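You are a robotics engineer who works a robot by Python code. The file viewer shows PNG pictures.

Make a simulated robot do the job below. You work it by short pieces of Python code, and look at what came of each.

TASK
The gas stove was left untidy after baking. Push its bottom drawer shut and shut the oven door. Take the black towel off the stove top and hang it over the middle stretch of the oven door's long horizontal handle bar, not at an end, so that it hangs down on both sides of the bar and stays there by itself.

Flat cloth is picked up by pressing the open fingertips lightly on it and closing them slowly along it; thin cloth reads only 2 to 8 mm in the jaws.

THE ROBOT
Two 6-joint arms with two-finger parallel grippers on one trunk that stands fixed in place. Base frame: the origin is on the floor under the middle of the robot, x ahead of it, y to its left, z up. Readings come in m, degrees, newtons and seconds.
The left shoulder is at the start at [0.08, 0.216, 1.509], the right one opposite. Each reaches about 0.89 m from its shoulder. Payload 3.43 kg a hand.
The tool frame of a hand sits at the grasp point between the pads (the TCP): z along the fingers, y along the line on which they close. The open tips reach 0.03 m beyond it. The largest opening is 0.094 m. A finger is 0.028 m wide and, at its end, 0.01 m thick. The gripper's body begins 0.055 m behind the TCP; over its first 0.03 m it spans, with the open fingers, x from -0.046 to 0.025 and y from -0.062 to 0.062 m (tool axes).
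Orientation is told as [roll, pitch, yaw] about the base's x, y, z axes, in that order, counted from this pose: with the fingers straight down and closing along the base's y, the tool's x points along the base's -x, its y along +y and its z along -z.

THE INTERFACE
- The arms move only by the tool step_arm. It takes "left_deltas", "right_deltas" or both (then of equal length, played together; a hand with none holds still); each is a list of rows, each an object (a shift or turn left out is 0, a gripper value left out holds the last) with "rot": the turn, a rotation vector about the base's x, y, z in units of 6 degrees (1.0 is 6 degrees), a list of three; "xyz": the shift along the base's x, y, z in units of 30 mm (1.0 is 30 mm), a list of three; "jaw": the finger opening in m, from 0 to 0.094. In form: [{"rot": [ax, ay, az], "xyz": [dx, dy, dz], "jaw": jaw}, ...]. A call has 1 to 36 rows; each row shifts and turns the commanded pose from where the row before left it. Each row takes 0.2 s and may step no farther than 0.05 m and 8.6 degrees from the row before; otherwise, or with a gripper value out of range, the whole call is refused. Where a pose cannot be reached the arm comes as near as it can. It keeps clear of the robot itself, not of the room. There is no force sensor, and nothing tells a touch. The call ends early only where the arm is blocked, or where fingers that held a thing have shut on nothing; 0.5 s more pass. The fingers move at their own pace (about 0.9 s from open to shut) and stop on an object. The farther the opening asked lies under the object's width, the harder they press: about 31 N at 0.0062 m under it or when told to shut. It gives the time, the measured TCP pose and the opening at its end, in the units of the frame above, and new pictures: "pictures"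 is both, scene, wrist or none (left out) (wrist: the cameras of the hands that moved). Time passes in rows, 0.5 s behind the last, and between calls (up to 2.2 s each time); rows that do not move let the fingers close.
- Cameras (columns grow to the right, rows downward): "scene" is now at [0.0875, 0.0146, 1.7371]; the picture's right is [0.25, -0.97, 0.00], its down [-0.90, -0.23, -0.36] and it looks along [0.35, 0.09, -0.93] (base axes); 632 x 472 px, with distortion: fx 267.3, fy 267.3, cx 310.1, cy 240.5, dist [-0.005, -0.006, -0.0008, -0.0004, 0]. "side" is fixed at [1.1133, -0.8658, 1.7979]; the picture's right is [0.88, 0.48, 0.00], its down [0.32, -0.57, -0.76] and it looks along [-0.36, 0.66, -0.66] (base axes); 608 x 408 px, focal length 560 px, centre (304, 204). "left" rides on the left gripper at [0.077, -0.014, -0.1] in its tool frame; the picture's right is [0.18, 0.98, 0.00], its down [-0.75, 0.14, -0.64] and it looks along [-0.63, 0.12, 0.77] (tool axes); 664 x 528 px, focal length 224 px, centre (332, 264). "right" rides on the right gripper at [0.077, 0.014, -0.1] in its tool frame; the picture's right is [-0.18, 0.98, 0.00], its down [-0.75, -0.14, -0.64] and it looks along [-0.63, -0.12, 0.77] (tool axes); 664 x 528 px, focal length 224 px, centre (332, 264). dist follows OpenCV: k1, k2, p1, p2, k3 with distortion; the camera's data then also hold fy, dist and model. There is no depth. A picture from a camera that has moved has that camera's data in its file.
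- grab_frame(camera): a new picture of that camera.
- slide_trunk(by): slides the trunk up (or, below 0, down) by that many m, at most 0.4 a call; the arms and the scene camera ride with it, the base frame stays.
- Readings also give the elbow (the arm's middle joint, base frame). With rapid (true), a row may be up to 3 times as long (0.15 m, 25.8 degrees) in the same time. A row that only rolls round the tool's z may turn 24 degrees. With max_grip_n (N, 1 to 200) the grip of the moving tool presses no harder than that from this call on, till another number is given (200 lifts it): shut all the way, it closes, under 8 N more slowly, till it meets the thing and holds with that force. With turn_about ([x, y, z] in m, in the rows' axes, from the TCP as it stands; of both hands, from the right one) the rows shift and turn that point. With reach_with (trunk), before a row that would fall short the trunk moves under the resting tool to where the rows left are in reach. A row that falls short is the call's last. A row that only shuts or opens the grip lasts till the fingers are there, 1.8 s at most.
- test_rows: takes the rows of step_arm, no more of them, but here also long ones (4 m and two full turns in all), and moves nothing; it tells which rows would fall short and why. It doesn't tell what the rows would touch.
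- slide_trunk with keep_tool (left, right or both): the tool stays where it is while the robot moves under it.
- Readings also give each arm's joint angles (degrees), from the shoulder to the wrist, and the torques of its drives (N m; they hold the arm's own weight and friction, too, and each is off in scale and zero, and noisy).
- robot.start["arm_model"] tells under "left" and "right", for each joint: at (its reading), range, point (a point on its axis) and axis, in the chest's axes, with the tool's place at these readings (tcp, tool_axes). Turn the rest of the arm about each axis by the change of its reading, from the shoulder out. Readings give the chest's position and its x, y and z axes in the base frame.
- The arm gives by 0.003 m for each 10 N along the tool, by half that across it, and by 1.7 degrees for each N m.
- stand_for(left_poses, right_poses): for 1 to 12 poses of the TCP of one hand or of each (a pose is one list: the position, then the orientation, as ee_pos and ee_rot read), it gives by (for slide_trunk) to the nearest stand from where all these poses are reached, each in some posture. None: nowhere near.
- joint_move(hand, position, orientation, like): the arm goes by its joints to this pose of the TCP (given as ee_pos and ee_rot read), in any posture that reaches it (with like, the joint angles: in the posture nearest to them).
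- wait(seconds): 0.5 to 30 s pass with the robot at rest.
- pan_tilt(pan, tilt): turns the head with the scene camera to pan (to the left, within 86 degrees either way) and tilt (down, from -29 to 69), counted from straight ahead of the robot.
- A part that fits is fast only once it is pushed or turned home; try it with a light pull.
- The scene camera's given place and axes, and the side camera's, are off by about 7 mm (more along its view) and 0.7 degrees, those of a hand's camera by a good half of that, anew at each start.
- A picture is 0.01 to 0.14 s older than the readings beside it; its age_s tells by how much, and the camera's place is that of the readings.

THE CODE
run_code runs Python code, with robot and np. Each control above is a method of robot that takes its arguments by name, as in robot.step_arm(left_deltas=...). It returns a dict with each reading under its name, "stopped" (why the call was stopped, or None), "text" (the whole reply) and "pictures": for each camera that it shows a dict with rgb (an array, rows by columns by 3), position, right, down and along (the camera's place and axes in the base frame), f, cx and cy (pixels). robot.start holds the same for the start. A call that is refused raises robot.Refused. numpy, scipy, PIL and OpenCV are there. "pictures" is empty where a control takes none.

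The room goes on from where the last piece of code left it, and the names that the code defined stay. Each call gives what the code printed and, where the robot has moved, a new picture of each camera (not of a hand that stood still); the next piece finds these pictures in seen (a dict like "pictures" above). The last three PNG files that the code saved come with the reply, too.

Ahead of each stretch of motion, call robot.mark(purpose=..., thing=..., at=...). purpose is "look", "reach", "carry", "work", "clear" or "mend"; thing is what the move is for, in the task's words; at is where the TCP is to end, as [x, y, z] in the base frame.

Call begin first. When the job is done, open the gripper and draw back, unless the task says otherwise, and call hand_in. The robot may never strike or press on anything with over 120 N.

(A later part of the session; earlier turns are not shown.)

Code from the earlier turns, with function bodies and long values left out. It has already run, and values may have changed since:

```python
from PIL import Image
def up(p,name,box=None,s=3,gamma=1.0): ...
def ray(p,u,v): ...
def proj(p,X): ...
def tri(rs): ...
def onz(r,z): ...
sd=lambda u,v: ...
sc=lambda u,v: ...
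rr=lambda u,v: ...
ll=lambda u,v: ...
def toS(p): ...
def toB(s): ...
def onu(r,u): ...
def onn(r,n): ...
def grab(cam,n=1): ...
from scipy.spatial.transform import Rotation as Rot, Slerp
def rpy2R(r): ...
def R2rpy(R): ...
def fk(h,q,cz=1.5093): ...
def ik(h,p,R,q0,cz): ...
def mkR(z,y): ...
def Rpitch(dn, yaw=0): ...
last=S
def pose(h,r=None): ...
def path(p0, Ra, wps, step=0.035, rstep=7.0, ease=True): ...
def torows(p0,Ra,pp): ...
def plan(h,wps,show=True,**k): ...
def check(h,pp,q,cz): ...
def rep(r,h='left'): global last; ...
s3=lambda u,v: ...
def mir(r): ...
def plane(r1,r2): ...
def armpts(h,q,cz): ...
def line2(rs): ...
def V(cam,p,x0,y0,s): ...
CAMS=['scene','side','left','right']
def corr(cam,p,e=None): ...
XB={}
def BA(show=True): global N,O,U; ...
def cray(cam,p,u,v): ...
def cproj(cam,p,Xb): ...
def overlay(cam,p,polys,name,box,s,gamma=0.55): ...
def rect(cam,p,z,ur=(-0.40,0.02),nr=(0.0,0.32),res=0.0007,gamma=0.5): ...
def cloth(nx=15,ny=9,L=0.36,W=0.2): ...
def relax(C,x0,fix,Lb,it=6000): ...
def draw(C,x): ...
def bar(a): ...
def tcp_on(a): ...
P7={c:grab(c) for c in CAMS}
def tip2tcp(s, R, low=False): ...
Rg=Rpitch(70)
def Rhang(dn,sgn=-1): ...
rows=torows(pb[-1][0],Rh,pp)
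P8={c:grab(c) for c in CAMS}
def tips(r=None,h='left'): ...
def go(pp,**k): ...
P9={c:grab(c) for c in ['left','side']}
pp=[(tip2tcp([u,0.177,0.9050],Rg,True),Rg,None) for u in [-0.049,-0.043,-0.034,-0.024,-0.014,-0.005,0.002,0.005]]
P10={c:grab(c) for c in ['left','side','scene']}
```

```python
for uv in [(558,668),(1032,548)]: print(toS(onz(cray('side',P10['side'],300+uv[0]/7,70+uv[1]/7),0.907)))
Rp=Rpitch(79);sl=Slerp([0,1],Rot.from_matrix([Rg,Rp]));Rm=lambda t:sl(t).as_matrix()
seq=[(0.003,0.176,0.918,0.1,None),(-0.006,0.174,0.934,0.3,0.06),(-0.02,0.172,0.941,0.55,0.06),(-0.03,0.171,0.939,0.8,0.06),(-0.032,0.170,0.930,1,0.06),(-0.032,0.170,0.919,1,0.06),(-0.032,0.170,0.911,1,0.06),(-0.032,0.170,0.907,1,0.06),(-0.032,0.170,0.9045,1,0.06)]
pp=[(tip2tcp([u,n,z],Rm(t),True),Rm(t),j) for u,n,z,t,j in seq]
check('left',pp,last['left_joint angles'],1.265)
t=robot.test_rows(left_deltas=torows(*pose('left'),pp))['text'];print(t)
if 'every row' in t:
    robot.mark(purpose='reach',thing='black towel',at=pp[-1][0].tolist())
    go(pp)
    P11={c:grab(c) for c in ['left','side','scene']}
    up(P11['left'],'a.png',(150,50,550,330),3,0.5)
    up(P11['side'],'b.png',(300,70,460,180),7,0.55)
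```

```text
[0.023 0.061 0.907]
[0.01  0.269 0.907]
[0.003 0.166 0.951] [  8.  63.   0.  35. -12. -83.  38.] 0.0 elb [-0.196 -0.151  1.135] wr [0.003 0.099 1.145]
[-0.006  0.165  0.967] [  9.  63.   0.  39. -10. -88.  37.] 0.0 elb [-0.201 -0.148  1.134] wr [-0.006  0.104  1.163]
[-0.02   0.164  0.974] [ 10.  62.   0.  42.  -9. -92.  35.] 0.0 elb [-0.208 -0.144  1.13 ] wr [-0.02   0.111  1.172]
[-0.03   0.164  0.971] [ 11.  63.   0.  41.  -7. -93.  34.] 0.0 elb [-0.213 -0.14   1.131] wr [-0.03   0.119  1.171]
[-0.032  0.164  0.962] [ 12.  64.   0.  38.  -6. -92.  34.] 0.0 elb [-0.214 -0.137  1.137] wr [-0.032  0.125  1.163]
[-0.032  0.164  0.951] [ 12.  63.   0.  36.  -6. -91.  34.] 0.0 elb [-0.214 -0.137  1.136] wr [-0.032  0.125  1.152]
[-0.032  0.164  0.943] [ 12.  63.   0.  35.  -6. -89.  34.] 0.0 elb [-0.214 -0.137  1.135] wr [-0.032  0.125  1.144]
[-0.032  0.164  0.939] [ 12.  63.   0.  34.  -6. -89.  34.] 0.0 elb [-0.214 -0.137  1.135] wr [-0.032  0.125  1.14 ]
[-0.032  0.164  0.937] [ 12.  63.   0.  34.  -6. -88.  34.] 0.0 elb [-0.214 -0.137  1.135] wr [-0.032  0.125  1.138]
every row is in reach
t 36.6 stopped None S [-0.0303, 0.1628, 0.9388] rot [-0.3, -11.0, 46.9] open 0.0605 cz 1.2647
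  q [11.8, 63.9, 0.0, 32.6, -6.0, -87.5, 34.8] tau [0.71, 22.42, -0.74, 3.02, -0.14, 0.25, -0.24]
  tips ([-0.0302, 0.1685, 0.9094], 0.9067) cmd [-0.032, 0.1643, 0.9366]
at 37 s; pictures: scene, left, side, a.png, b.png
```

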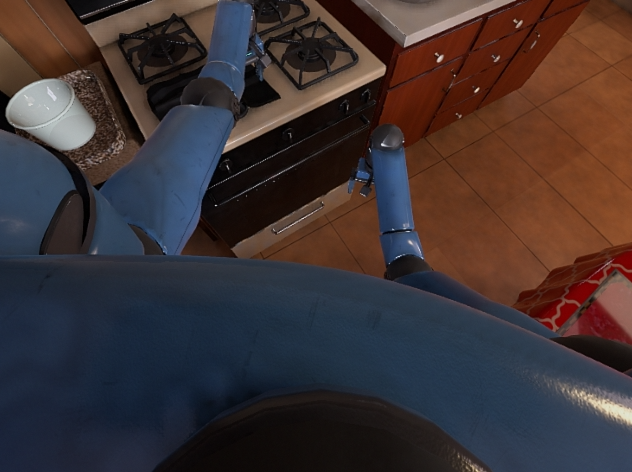

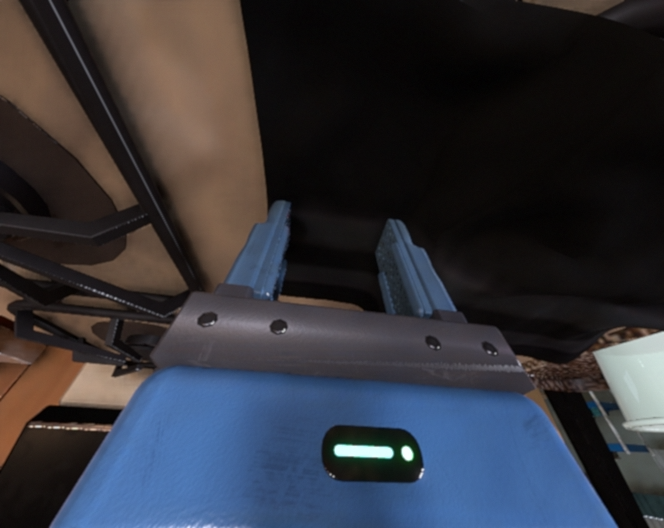

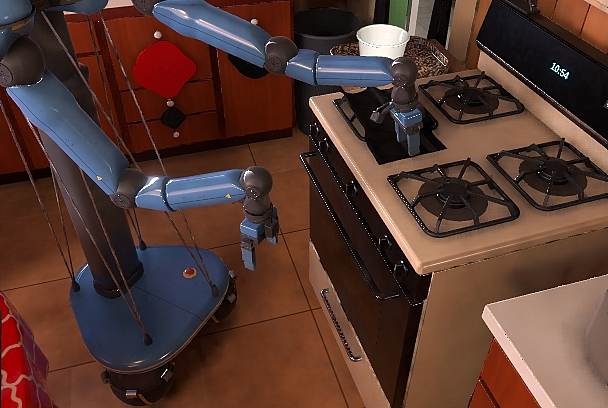

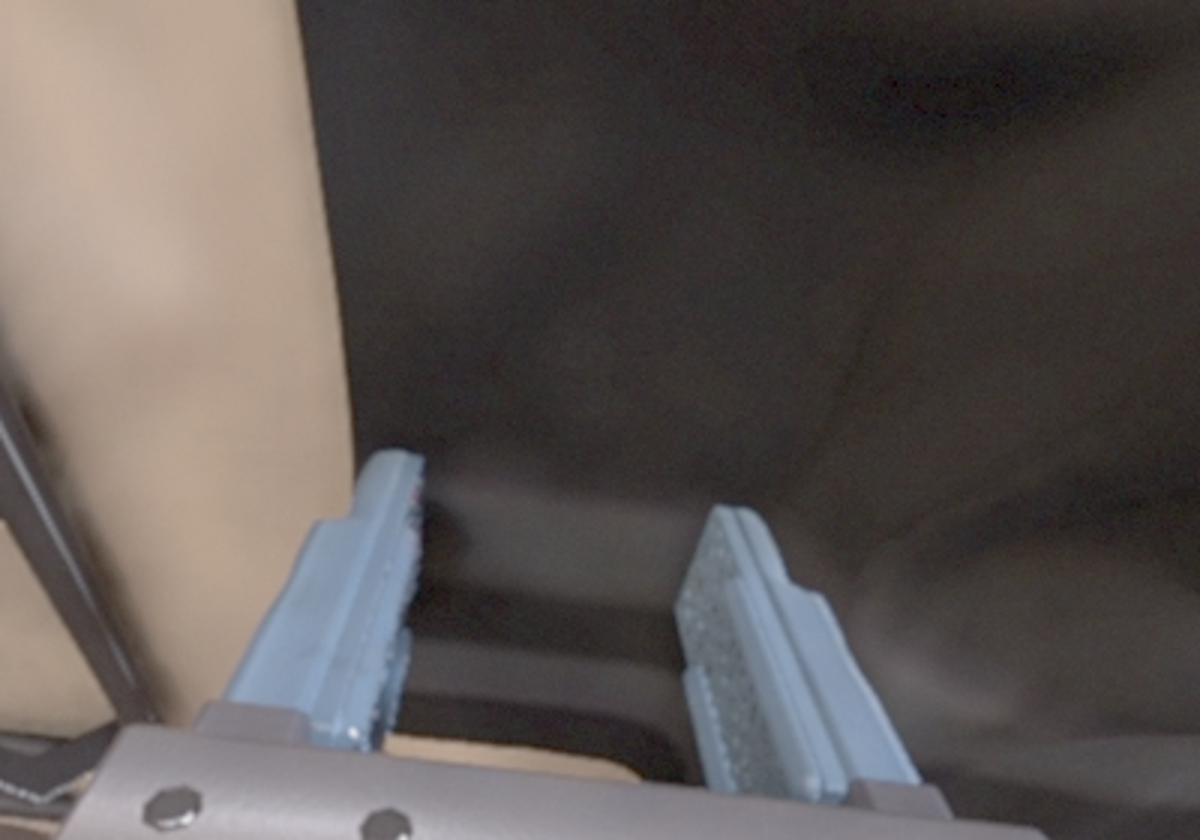

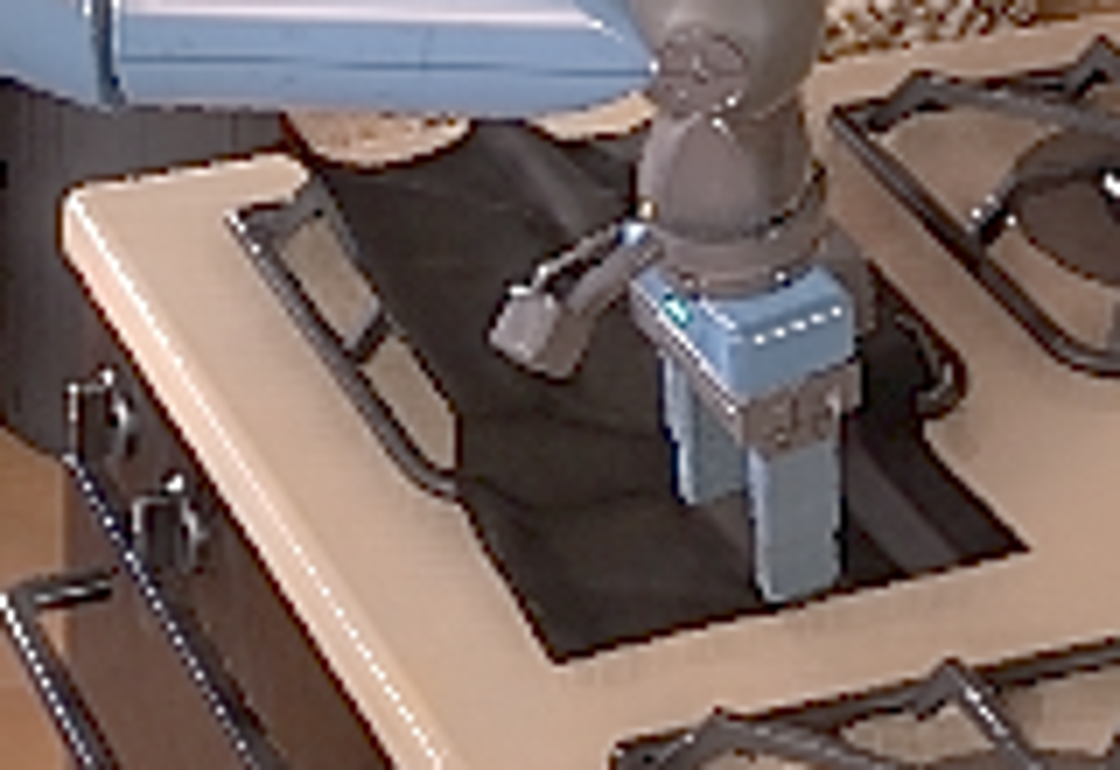

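```python
rep(robot.step_arm(left_deltas=[{'jaw':j} for j in [0.052,0.044,0.036,0.028,0.02,0.013,0.0]]));print(tips())
P12={c:grab(c) for c in ['left','side','scene']}
up(P12['left'],'a.png',(150,0,550,330),3,0.5)
up(P12['side'],'b.png',(300,70,460,180),7,0.55)
```

```text
t 41.1 stopped None S [-0.03, 0.1629, 0.9388] rot [-0.3, -11.1, 46.8] open 0.0085 cz 1.2645
  q [11.7, 63.8, 0.0, 33.0, -6.0, -87.6, 34.7] tau [0.85, 21.58, -0.9, 3.0, -0.31, -0.26, -0.29]
([-0.0299, 0.1687, 0.9094], 0.9067)
at 41 s; pictures: scene, left, side, a.png, b.png
```

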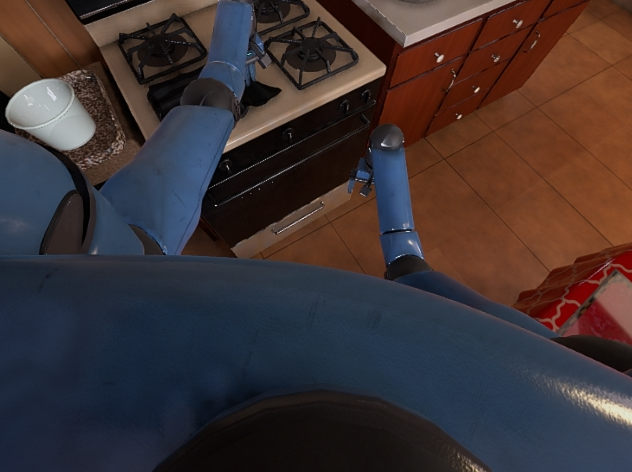

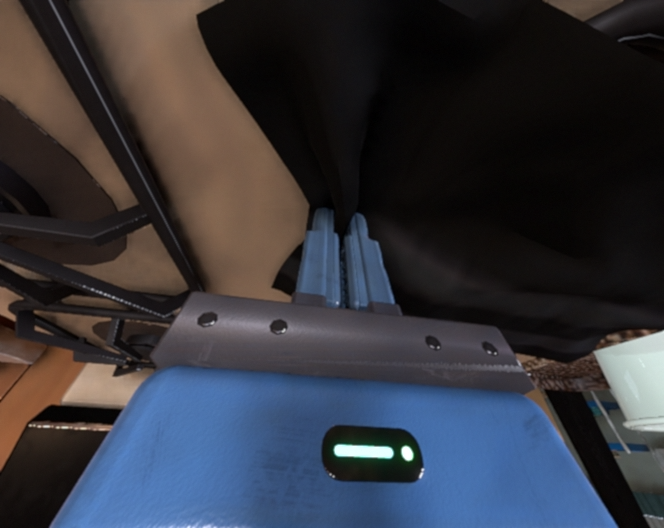

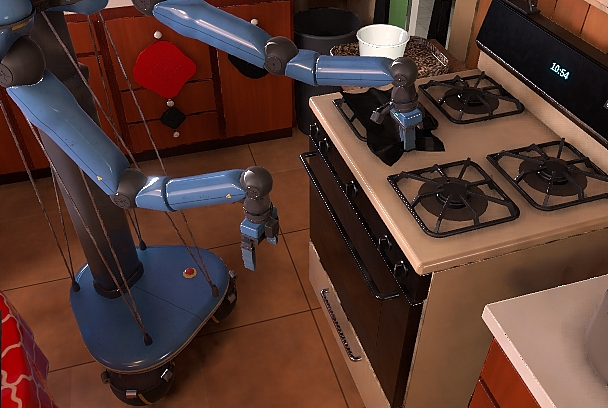

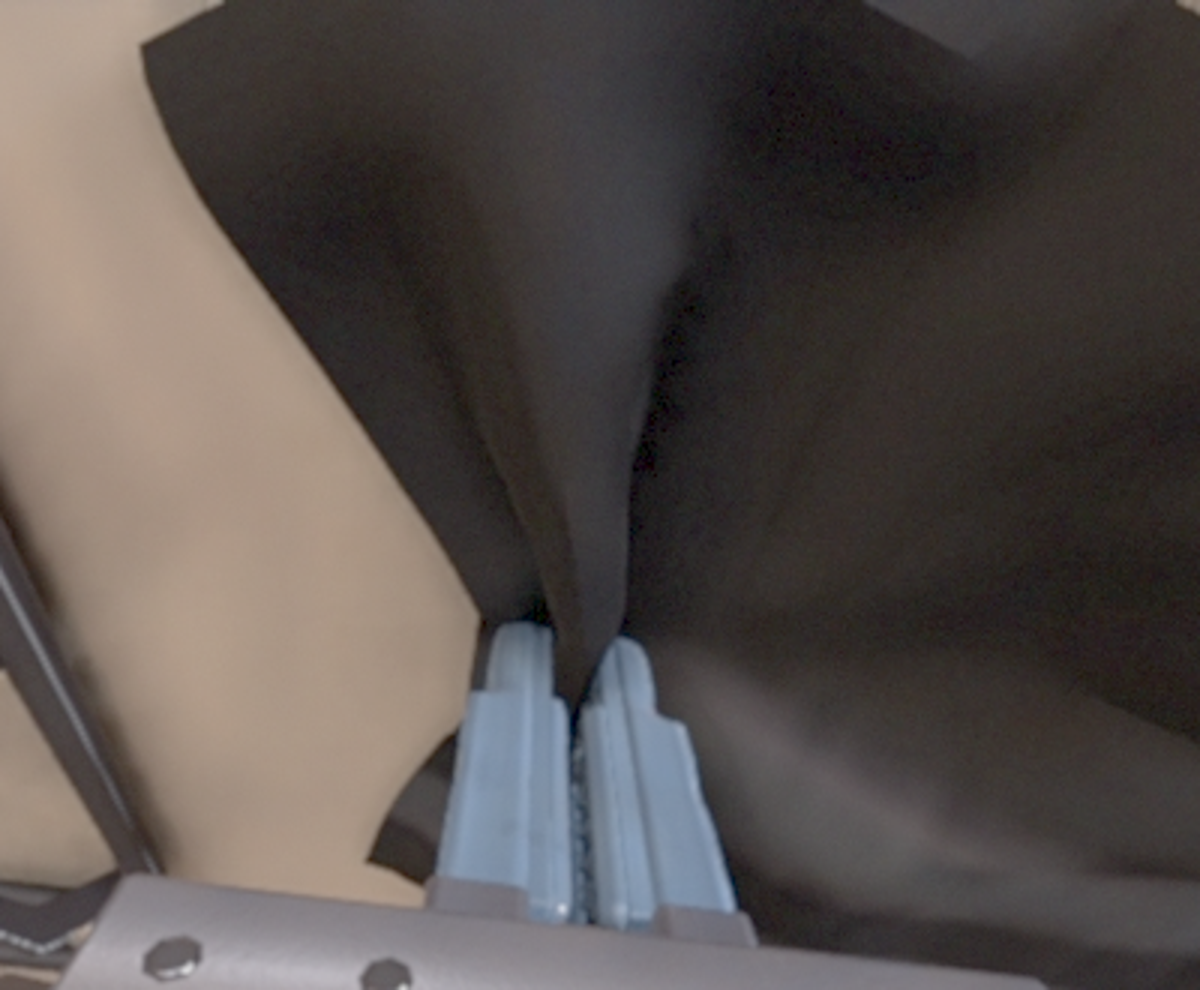

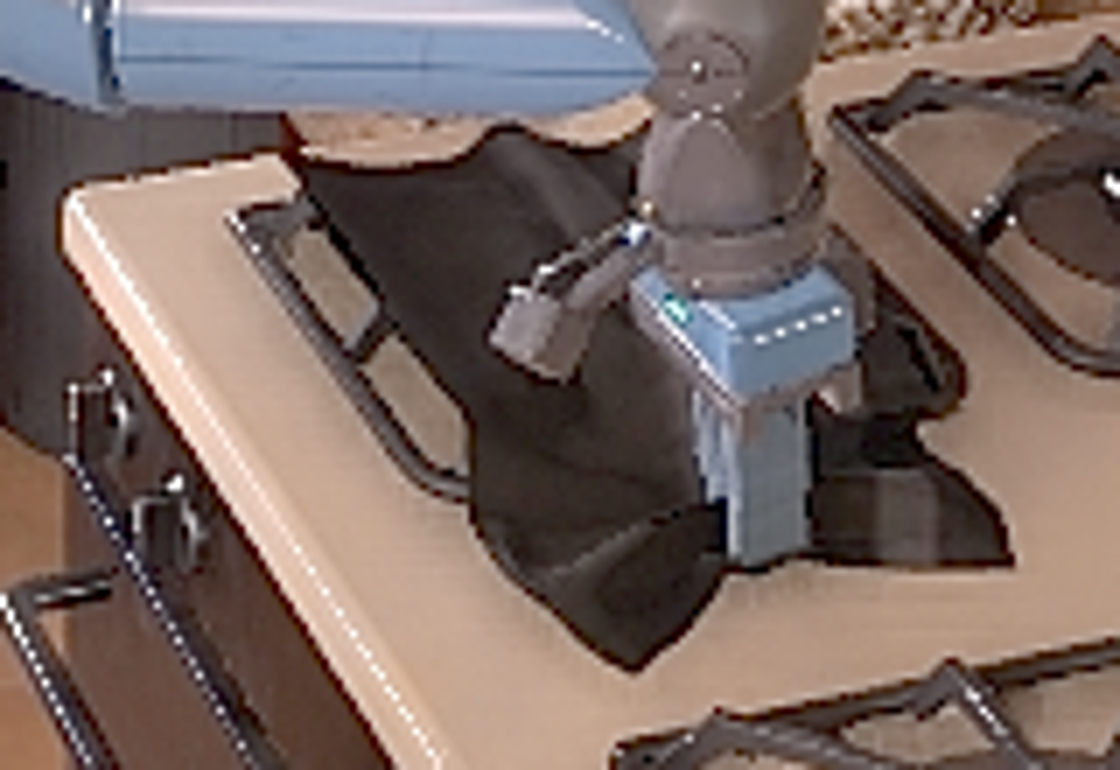

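```python
def Rc(psi,tau,lean=0):
    return Rot.from_euler('z',psi,degrees=True).as_matrix()@Rpitch(90-lean)@Rot.from_euler('x',-tau,degrees=True).as_matrix()
print(np.abs(Rc(-90,60)-Rhang(30)).max())
def W(s,R,j=None): return (tip2tcp(s,R),R,j)
wps=[W((-0.04,0.165,0.96),Rc(-10,3,13)),W((-0.075,0.145,1.05),Rc(-42,20,15)),W((-0.11,0.11,1.15),Rc(-75,48,7)),W((-0.11,0.05,1.225),Rc(-90,66)),W((-0.10,-0.045,1.225),Rc(-90,68))]
pp=path(*pose('left'),wps,step=0.025,rstep=6)
check('left',pp,last['left_joint angles'],1.265)
print(robot.test_rows(left_deltas=torows(*pose('left'),pp))['text'])
```

```text
3.3306690738754696e-16
[-0.032  0.162  0.952] [ 12.  62.   0.  39.  -7. -92.  32.] 0.0 elb [-0.215 -0.14   1.128] wr [-0.032  0.121  1.153]
[-0.037  0.16   0.977] [ 12.  61.   0.  46.  -8. -96.  27.] 0.0 elb [-0.216 -0.143  1.121] wr [-0.035  0.115  1.177]
[-0.042  0.157  0.997] [  11.   60.    0.   51.   -9. -100.   21.] 0.0 elb [-0.216 -0.146  1.116] wr [-0.037  0.107  1.196]
[-0.047  0.153  1.016] [  11.   59.    0.   56.  -12. -103.   15.] 0.0 elb [-0.216 -0.149  1.11 ] wr [-0.039  0.097  1.212]
[-0.054  0.148  1.032] [  10.   58.    0.   61.  -14. -106.    8.] 0.0 elb [-0.215 -0.153  1.104] wr [-0.041  0.086  1.227]
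[-0.06   0.143  1.047] [  10.   57.    0.   66.  -16. -108.    1.] 0.0 elb [-0.215 -0.157  1.098] wr [-0.045  0.074  1.24 ]
[-0.066  0.138  1.062] [  10.   56.    0.   71.  -18. -110.   -6.] 0.0 elb [-0.215 -0.16   1.093] wr [-0.049  0.061  1.252]
[-0.072  0.133  1.077] [   9.   55.    0.   75.  -20. -112.  -13.] 0.0 elb [-0.215 -0.164  1.088] wr [-0.053  0.049  1.263]
[-0.078  0.127  1.092] [   8.   54.    0.   79.  -24. -113.  -19.] 0.0 elb [-0.214 -0.169  1.082] wr [-0.055  0.033  1.272]
[-0.083  0.121  1.105] [   8.   53.    0.   84.  -27. -113.  -26.] 0.0 elb [-0.212 -0.175  1.075] wr [-0.058  0.016  1.279]
[-0.088  0.115  1.119] [   7.   52.    0.   88.  -30. -113.  -32.] 0.0 elb [-0.212 -0.181  1.069] wr [-0.061 -0.001  1.286]
[-0.093  0.108  1.132] [   6.   50.    0.   92.  -33. -112.  -39.] 0.0 elb [-0.211 -0.187  1.062] wr [-0.065 -0.018  1.291]
[-0.098  0.101  1.146] [   5.   49.    0.   96.  -35. -112.  -45.] 0.0 elb [-0.211 -0.193  1.056] wr [-0.071 -0.035  1.297]
[-0.103  0.093  1.16 ] [   4.   48.    0.  100.  -37. -111.  -52.] 0.0 elb [-0.21  -0.199  1.051] wr [-0.078 -0.052  1.302]
[-0.108  0.084  1.176] [   4.   47.    0.  105.  -39. -110.  -59.] 0.0 elb [-0.21  -0.204  1.045] wr [-0.086 -0.071  1.308]
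[-0.111  0.071  1.197] [   2.   46.    0.  110.  -41. -109.  -64.] 0.0 elb [-0.207 -0.211  1.041] wr [-0.093 -0.095  1.316]
[-0.111  0.054  1.219] [   0.   46.    0.  115.  -43. -107.  -70.] 0.0 elb [-0.202 -0.22   1.038] wr [-0.099 -0.121  1.324]
[-0.11   0.035  1.234] [  -2.   44.    0.  119.  -45. -106.  -75.] 0.0 elb [-0.199 -0.231  1.032] wr [-0.105 -0.148  1.326]
[-0.11   0.015  1.237] [  -4.   42.    0.  123.  -47. -104.  -79.] 0.0 elb [-0.199 -0.245  1.022] wr [-0.11  -0.172  1.32 ]
[-0.108 -0.007  1.237] [  -7.   41.    0.  126.  -50. -105.  -79.] 0.0 elb [-0.194 -0.258  1.017] wr [-0.108 -0.195  1.318]
[-0.106 -0.032  1.237] [ -10.   40.    0.  129.  -54. -106.  -80.] 0.0 elb [-0.188 -0.274  1.012] wr [-0.106 -0.221  1.316]
[-0.102 -0.059  1.237] [ -15.   39.    0.  131.  -58. -107.  -81.] 0.0 elb [-0.182 -0.292  1.008] wr [-0.102 -0.248  1.314]
[-0.1   -0.073  1.236] [ -17.   39.    0.  132.  -60. -108.  -81.] 0.0 elb [-0.179 -0.302  1.006] wr [-0.1   -0.263  1.313]
every row is in reach
at 41 s; pictures: scene, side
```

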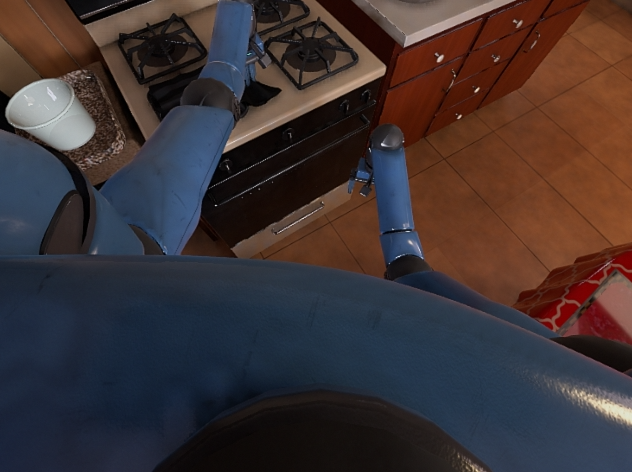

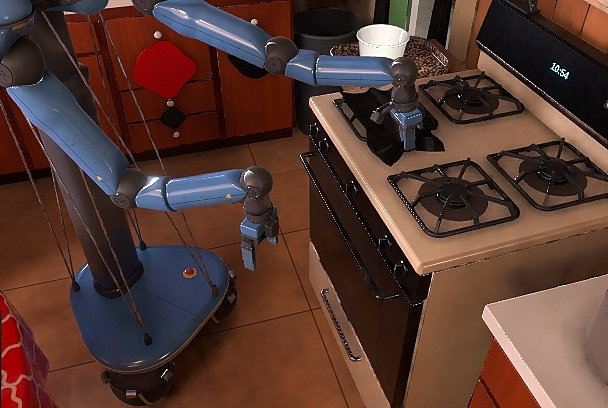

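```python
robot.mark(purpose='carry',thing='black towel',at=toB([-0.03,-0.13,0.68]).tolist())
go(pp)
P13={c:grab(c) for c in CAMS}
up(P13['side'],'a.png',(260,0,460,200),5,0.5)
up(P13['scene'],'b.png',(100,0,400,230),4,0.5)
```

```text
t 46.1 stopped None S [-0.1003, -0.0738, 1.2294] rot [68.3, 0.0, -43.0] open 0.004 cz 1.265
  q [-17.0, 37.4, 0.0, 131.9, -60.8, -106.7, -79.9] tau [0.8, 20.86, -0.61, 2.39, -0.38, 1.51, -0.3]
  tips ([-0.1004, -0.046, 1.2183], 1.2183) cmd [-0.1, -0.0728, 1.2362]
at 46 s; pictures: scene, left, side, a.png, b.png
```

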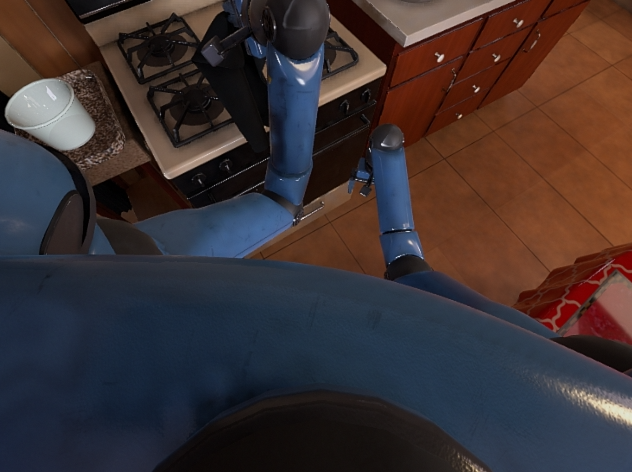

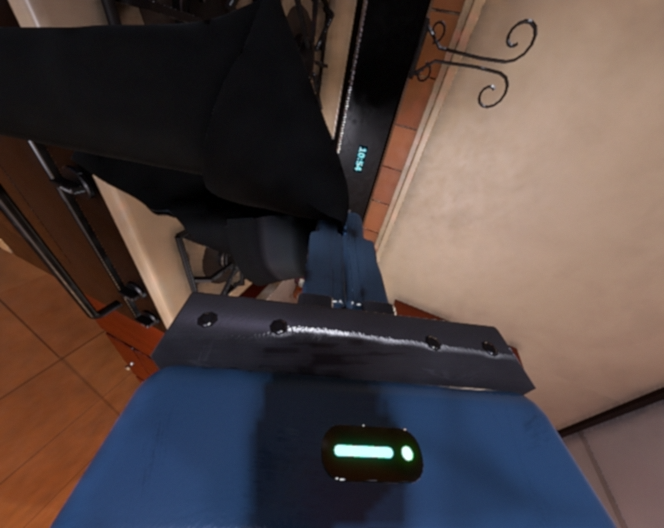

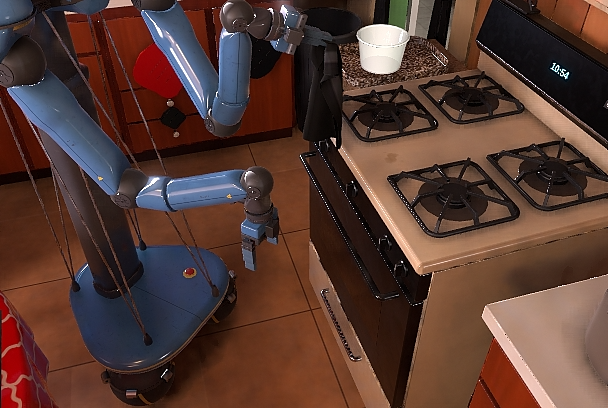

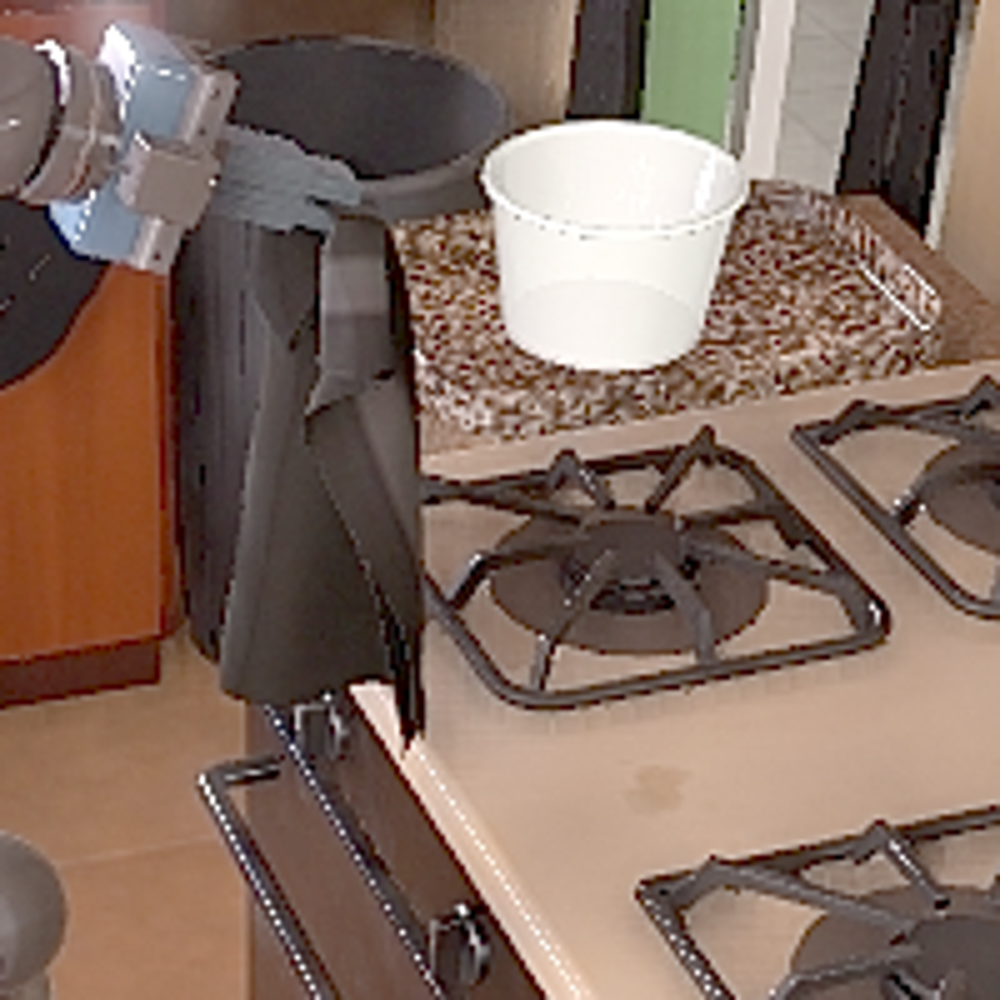

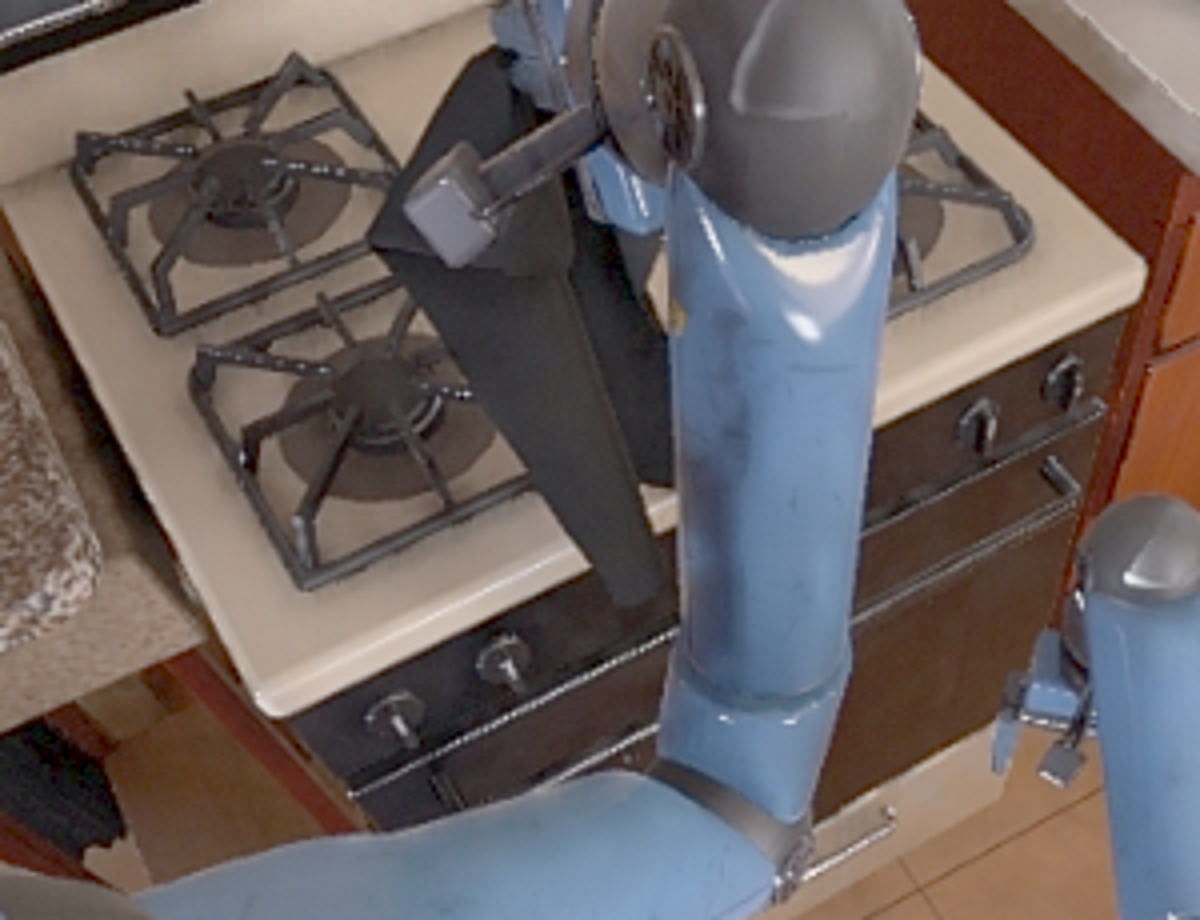

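```python
up(P13['left'],'a.png',(0,0,420,330),3,0.42)
zz=0.93
Image.fromarray(np.hstack([rect(c,P13[c],zz,(-0.25,0.05),(-0.2,0.15),0.0006,0.45) for c in ['scene','side','left']])).save('b.png')
X_,e=tri([cray('side',P13['side'],260+408/5,748/5),cray('left',P13['left'],75,160)]);print(toS(X_),e)
```

```text
[-0.058 -0.022  0.918] [0.0069, 0.0069]
at 46 s; pictures: a.png, b.png
```

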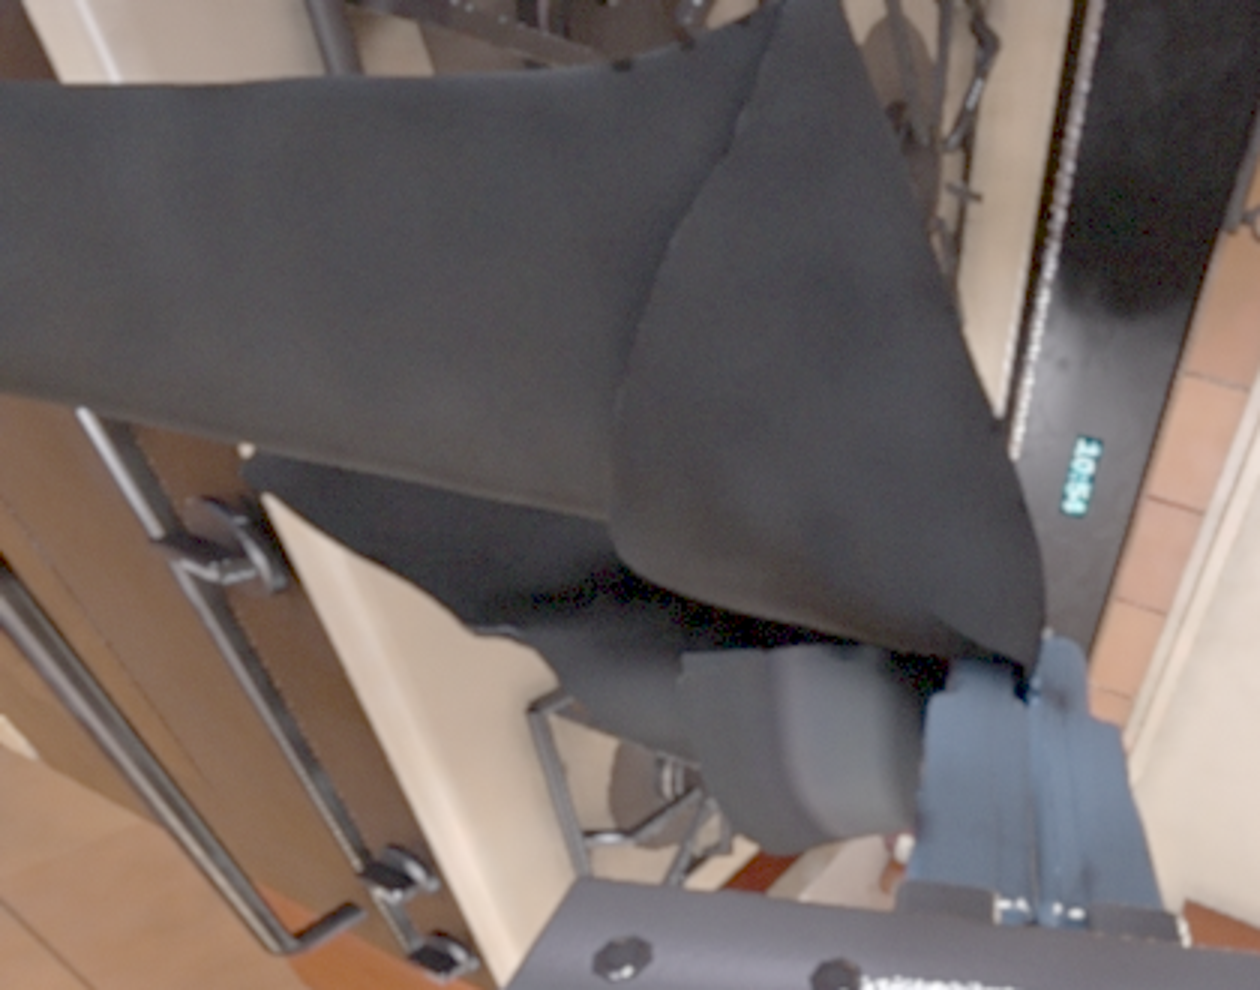

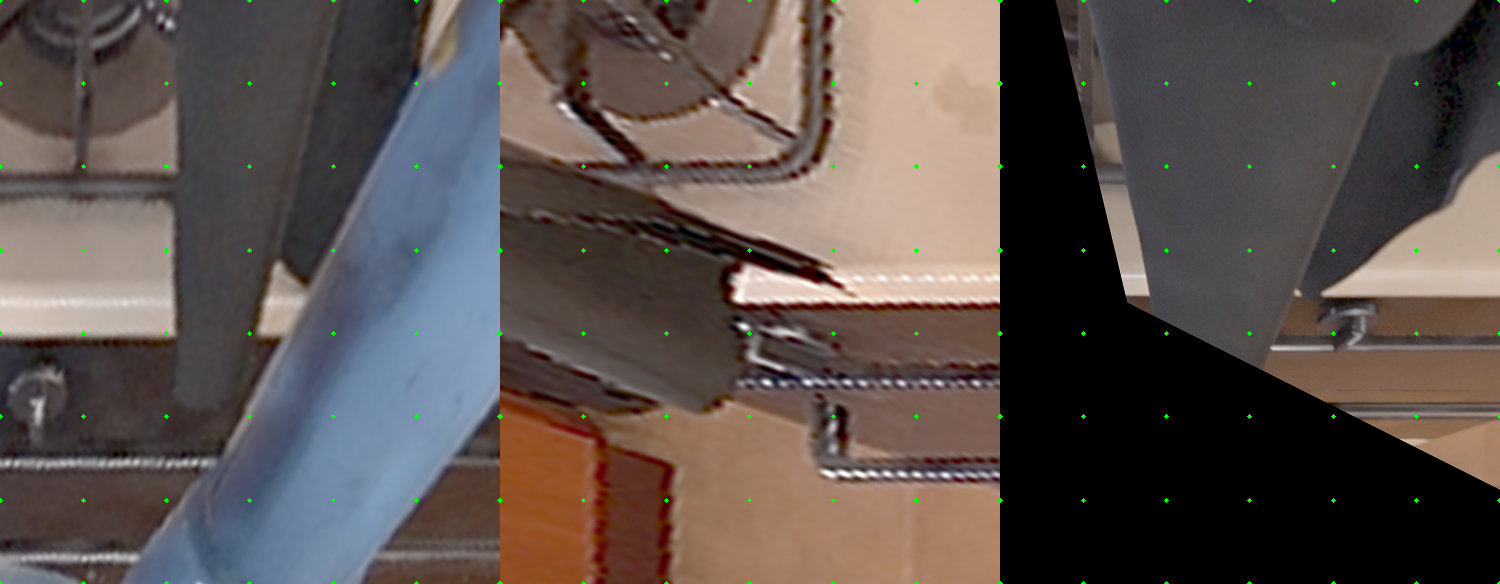

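```python
wps=[W((-0.095,-0.058,1.185),Rc(-108,68)),W((-0.088,-0.045,1.13),Rc(-130,66)),W((-0.085,-0.03,1.075),Rc(-135,65))]
pp=path(*pose('left'),wps,step=0.016,rstep=5)
check('left',pp,last['left_joint angles'],1.265)
t=robot.test_rows(left_deltas=torows(*pose('left'),pp))['text'];print(t)
def look():
    P={c:grab(c) for c in CAMS}
    up(P['side'],'a.png',(270,50,410,250),6,0.45)
    up(P['scene'],'b.png',(190,60,370,240),6,0.45)
    up(P['left'],'c.png',(0,0,480,400),2,0.42)
    return P
if 'every row' in t:
    go(pp);P14=look()
```

```text
[-0.101 -0.077  1.226] [ -17.   36.    0.  134.  -58. -107.  -81.] 0.0 elb [-0.189 -0.308  0.995] wr [-0.108 -0.267  1.302]
[-0.102 -0.081  1.217] [ -16.   34.    0.  137.  -53. -107.  -82.] 0.0 elb [-0.201 -0.309  0.986] wr [-0.125 -0.27   1.294]
[-0.103 -0.083  1.209] [ -14.   32.    0.  140.  -47. -106.  -83.] 0.0 elb [-0.214 -0.309  0.976] wr [-0.142 -0.27   1.285]
[-0.104 -0.084  1.199] [ -12.   29.    0.  142.  -40. -106.  -84.] 0.0 elb [-0.229 -0.309  0.967] wr [-0.158 -0.267  1.276]
[-0.104 -0.084  1.189] [ -10.   27.    0.  144.  -33. -105.  -85.] 0.0 elb [-0.244 -0.308  0.959] wr [-0.173 -0.26   1.267]
[-0.104 -0.08   1.178] [  -6.   25.    0.  145.  -25. -104.  -85.] 0.0 elb [-0.261 -0.306  0.951] wr [-0.188 -0.25   1.257]
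[-0.105 -0.075  1.166] [  -2.   22.    0.  146.  -17. -102.  -86.] 0.0 elb [-0.279 -0.304  0.944] wr [-0.202 -0.237  1.246]
[-0.105 -0.07   1.153] [  2.  20.   0. 146.  -8. -99. -88.] 0.0 elb [-0.297 -0.304  0.937] wr [-0.216 -0.222  1.235]
[-0.106 -0.065  1.14 ] [  6.  18.   0. 145.  -1. -97. -90.] 0.0 elb [-0.312 -0.307  0.932] wr [-0.226 -0.208  1.223]
[-0.106 -0.061  1.126] [  7.  16.   0. 144.   2. -94. -91.] 0.0 elb [-0.323 -0.314  0.926] wr [-0.229 -0.201  1.21 ]
[-0.105 -0.056  1.111] [  9.  14.   0. 142.   4. -91. -92.] 0.0 elb [-0.333 -0.321  0.922] wr [-0.232 -0.193  1.197]
[-0.105 -0.052  1.096] [ 10.  12.   0. 141.   7. -87. -93.] 0.0 elb [-0.342 -0.329  0.918] wr [-0.234 -0.185  1.182]
[-0.104 -0.049  1.088] [ 11.  11.   0. 140.   8. -86. -94.] 0.0 elb [-0.347 -0.333  0.916] wr [-0.236 -0.181  1.174]
every row is in reach
t 51.4 stopped None S [-0.1048, -0.048, 1.0871] rot [65.2, 0.1, -88.4] open 0.004 cz 1.265
  q [10.8, 10.5, 0.0, 139.8, 8.3, -85.4, -94.5] tau [0.0, 14.37, -0.87, 5.42, -0.15, 1.49, -0.28]
  tips ([-0.0856, -0.0288, 1.0745], 1.0745) cmd [-0.1042, -0.0492, 1.0877]
at 52 s; pictures: scene, left, side, a.png, b.png, c.png
```

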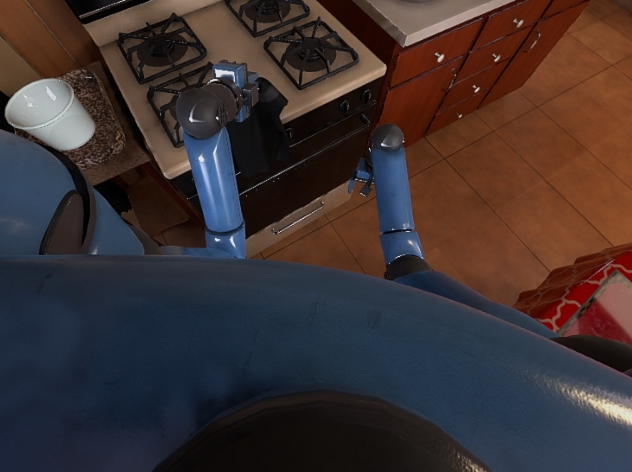

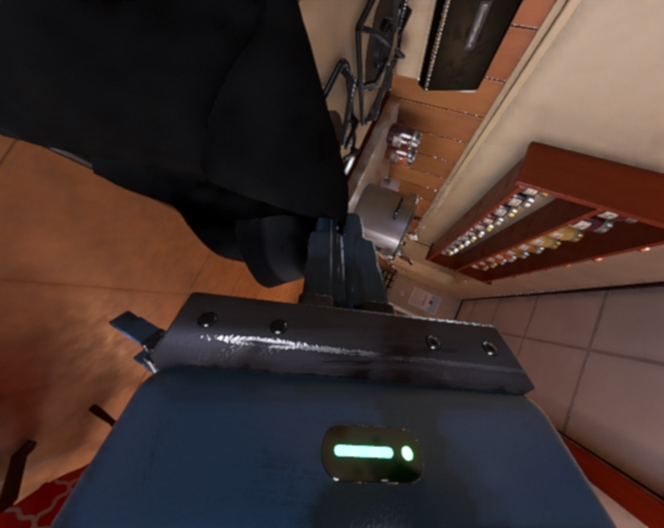

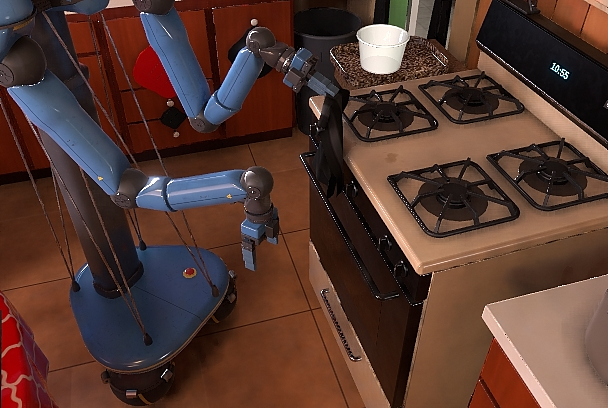

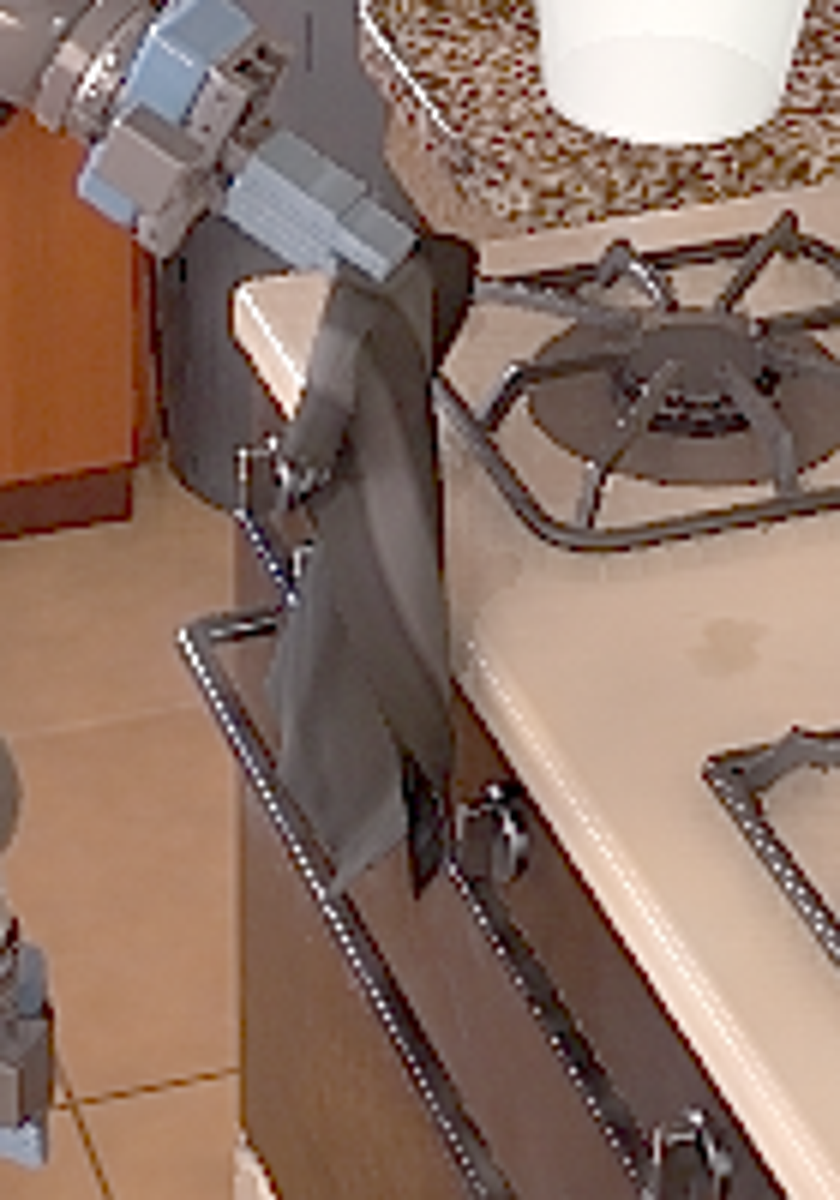

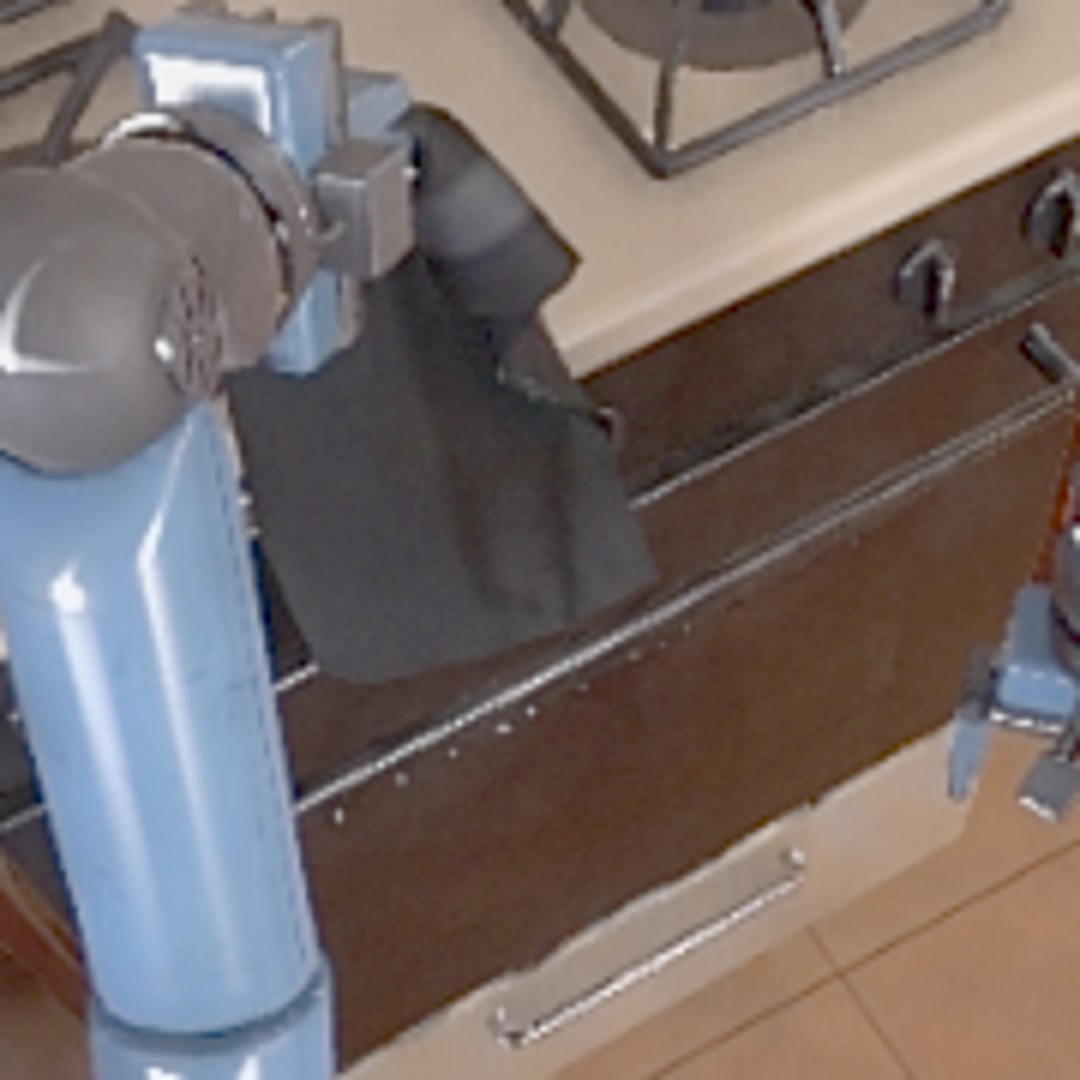

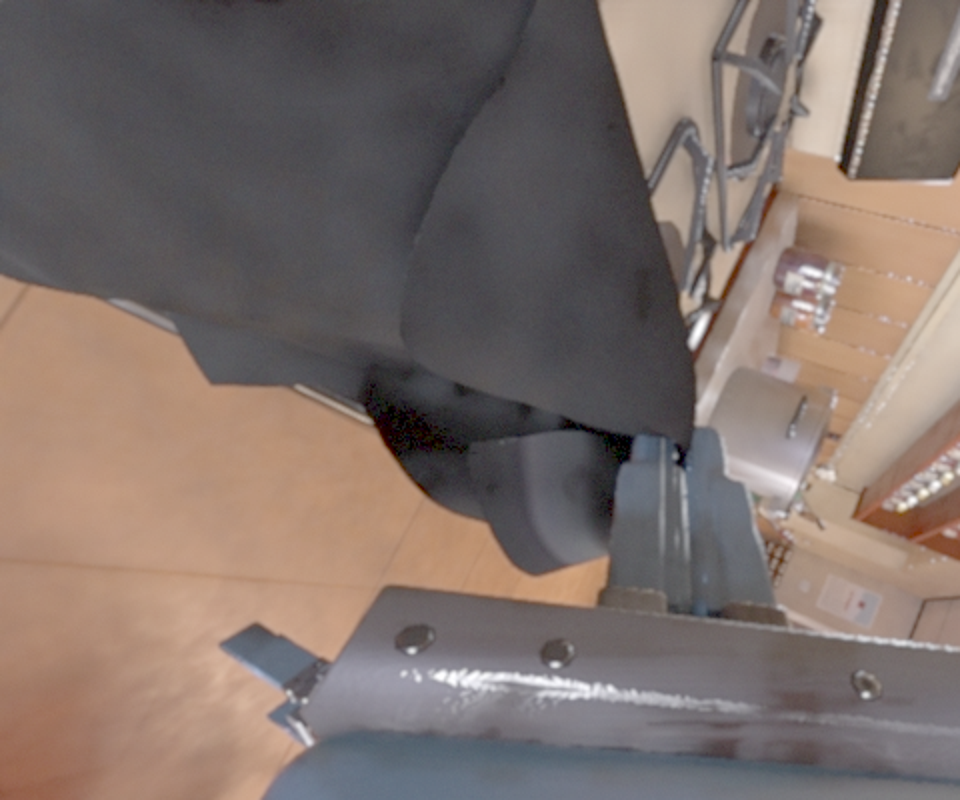

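```python
def rS(P,u,v): return cray('side',P['side'],270+u/6,50+v/6)
def rC(P,u,v): return cray('scene',P['scene'],190+u/6,60+v/6)
def rL(P,u,v): return cray('left',P['left'],u/2,v/2)
def T(*rs): x,e=tri(rs);print(toS(x),e)
P=P14
T(rC(P,658,580),rS(P,417,898),rL(P,213,384));T(rC(P,658,580),rS(P,417,898))
for c in [(330,668),(370,685),(420,675),(480,655),(530,640),(570,622)]:
    print(c,end=' ');T(rC(P,*c),rS(P,330,897))
print('bar',line2([rC(P,560,668),rS(P,330,915),cray('left',P7['left'],340,222)]))
Image.fromarray(np.hstack([rect(c,P[c],0.785,(-0.25,0.05),(-0.15,0.1),0.0006,0.4) for c in ['scene','side','left']])).save('b.png')
```

```text
[-0.009 -0.06   0.783] [0.012, 0.0245, 0.0229]
[ 0.001 -0.051  0.787] [0.0147, 0.0147]
(330, 668) [-0.158  0.004  0.693] [0.0366, 0.0366]
(370, 685) [-0.146 -0.007  0.695] [0.0259, 0.0259]
(420, 675) [-0.122 -0.021  0.711] [0.0193, 0.0193]
(480, 655) [-0.092 -0.037  0.734] [0.0133, 0.0133]
(530, 640) [-0.068 -0.05   0.752] [0.0081, 0.0081]
(570, 622) [-0.048 -0.059  0.768] [0.0054, 0.0054]
bar (array([-0.055,  0.736]), array([-0.001,  0.001,  0.   ]))
at 52 s; pictures: b.png
```

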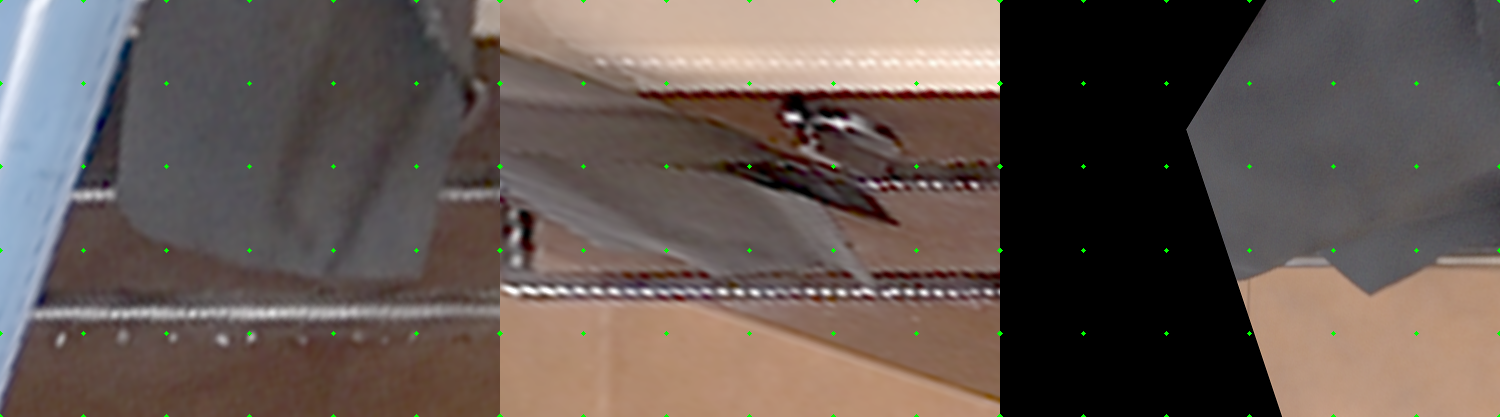

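```python
rep(robot.wait(seconds=2.0));P15=look()
```

```text
t 55.8 stopped None S [-0.1048, -0.0481, 1.0873] rot [65.3, 0.0, -88.3] open 0.004 cz 1.265
  q [10.7, 10.6, 0.0, 139.8, 8.2, -85.5, -94.5] tau [0.47, 14.56, -0.9, 5.48, -0.07, 1.56, -0.29]
at 56 s; pictures: scene, side, a.png, b.png, c.png
```

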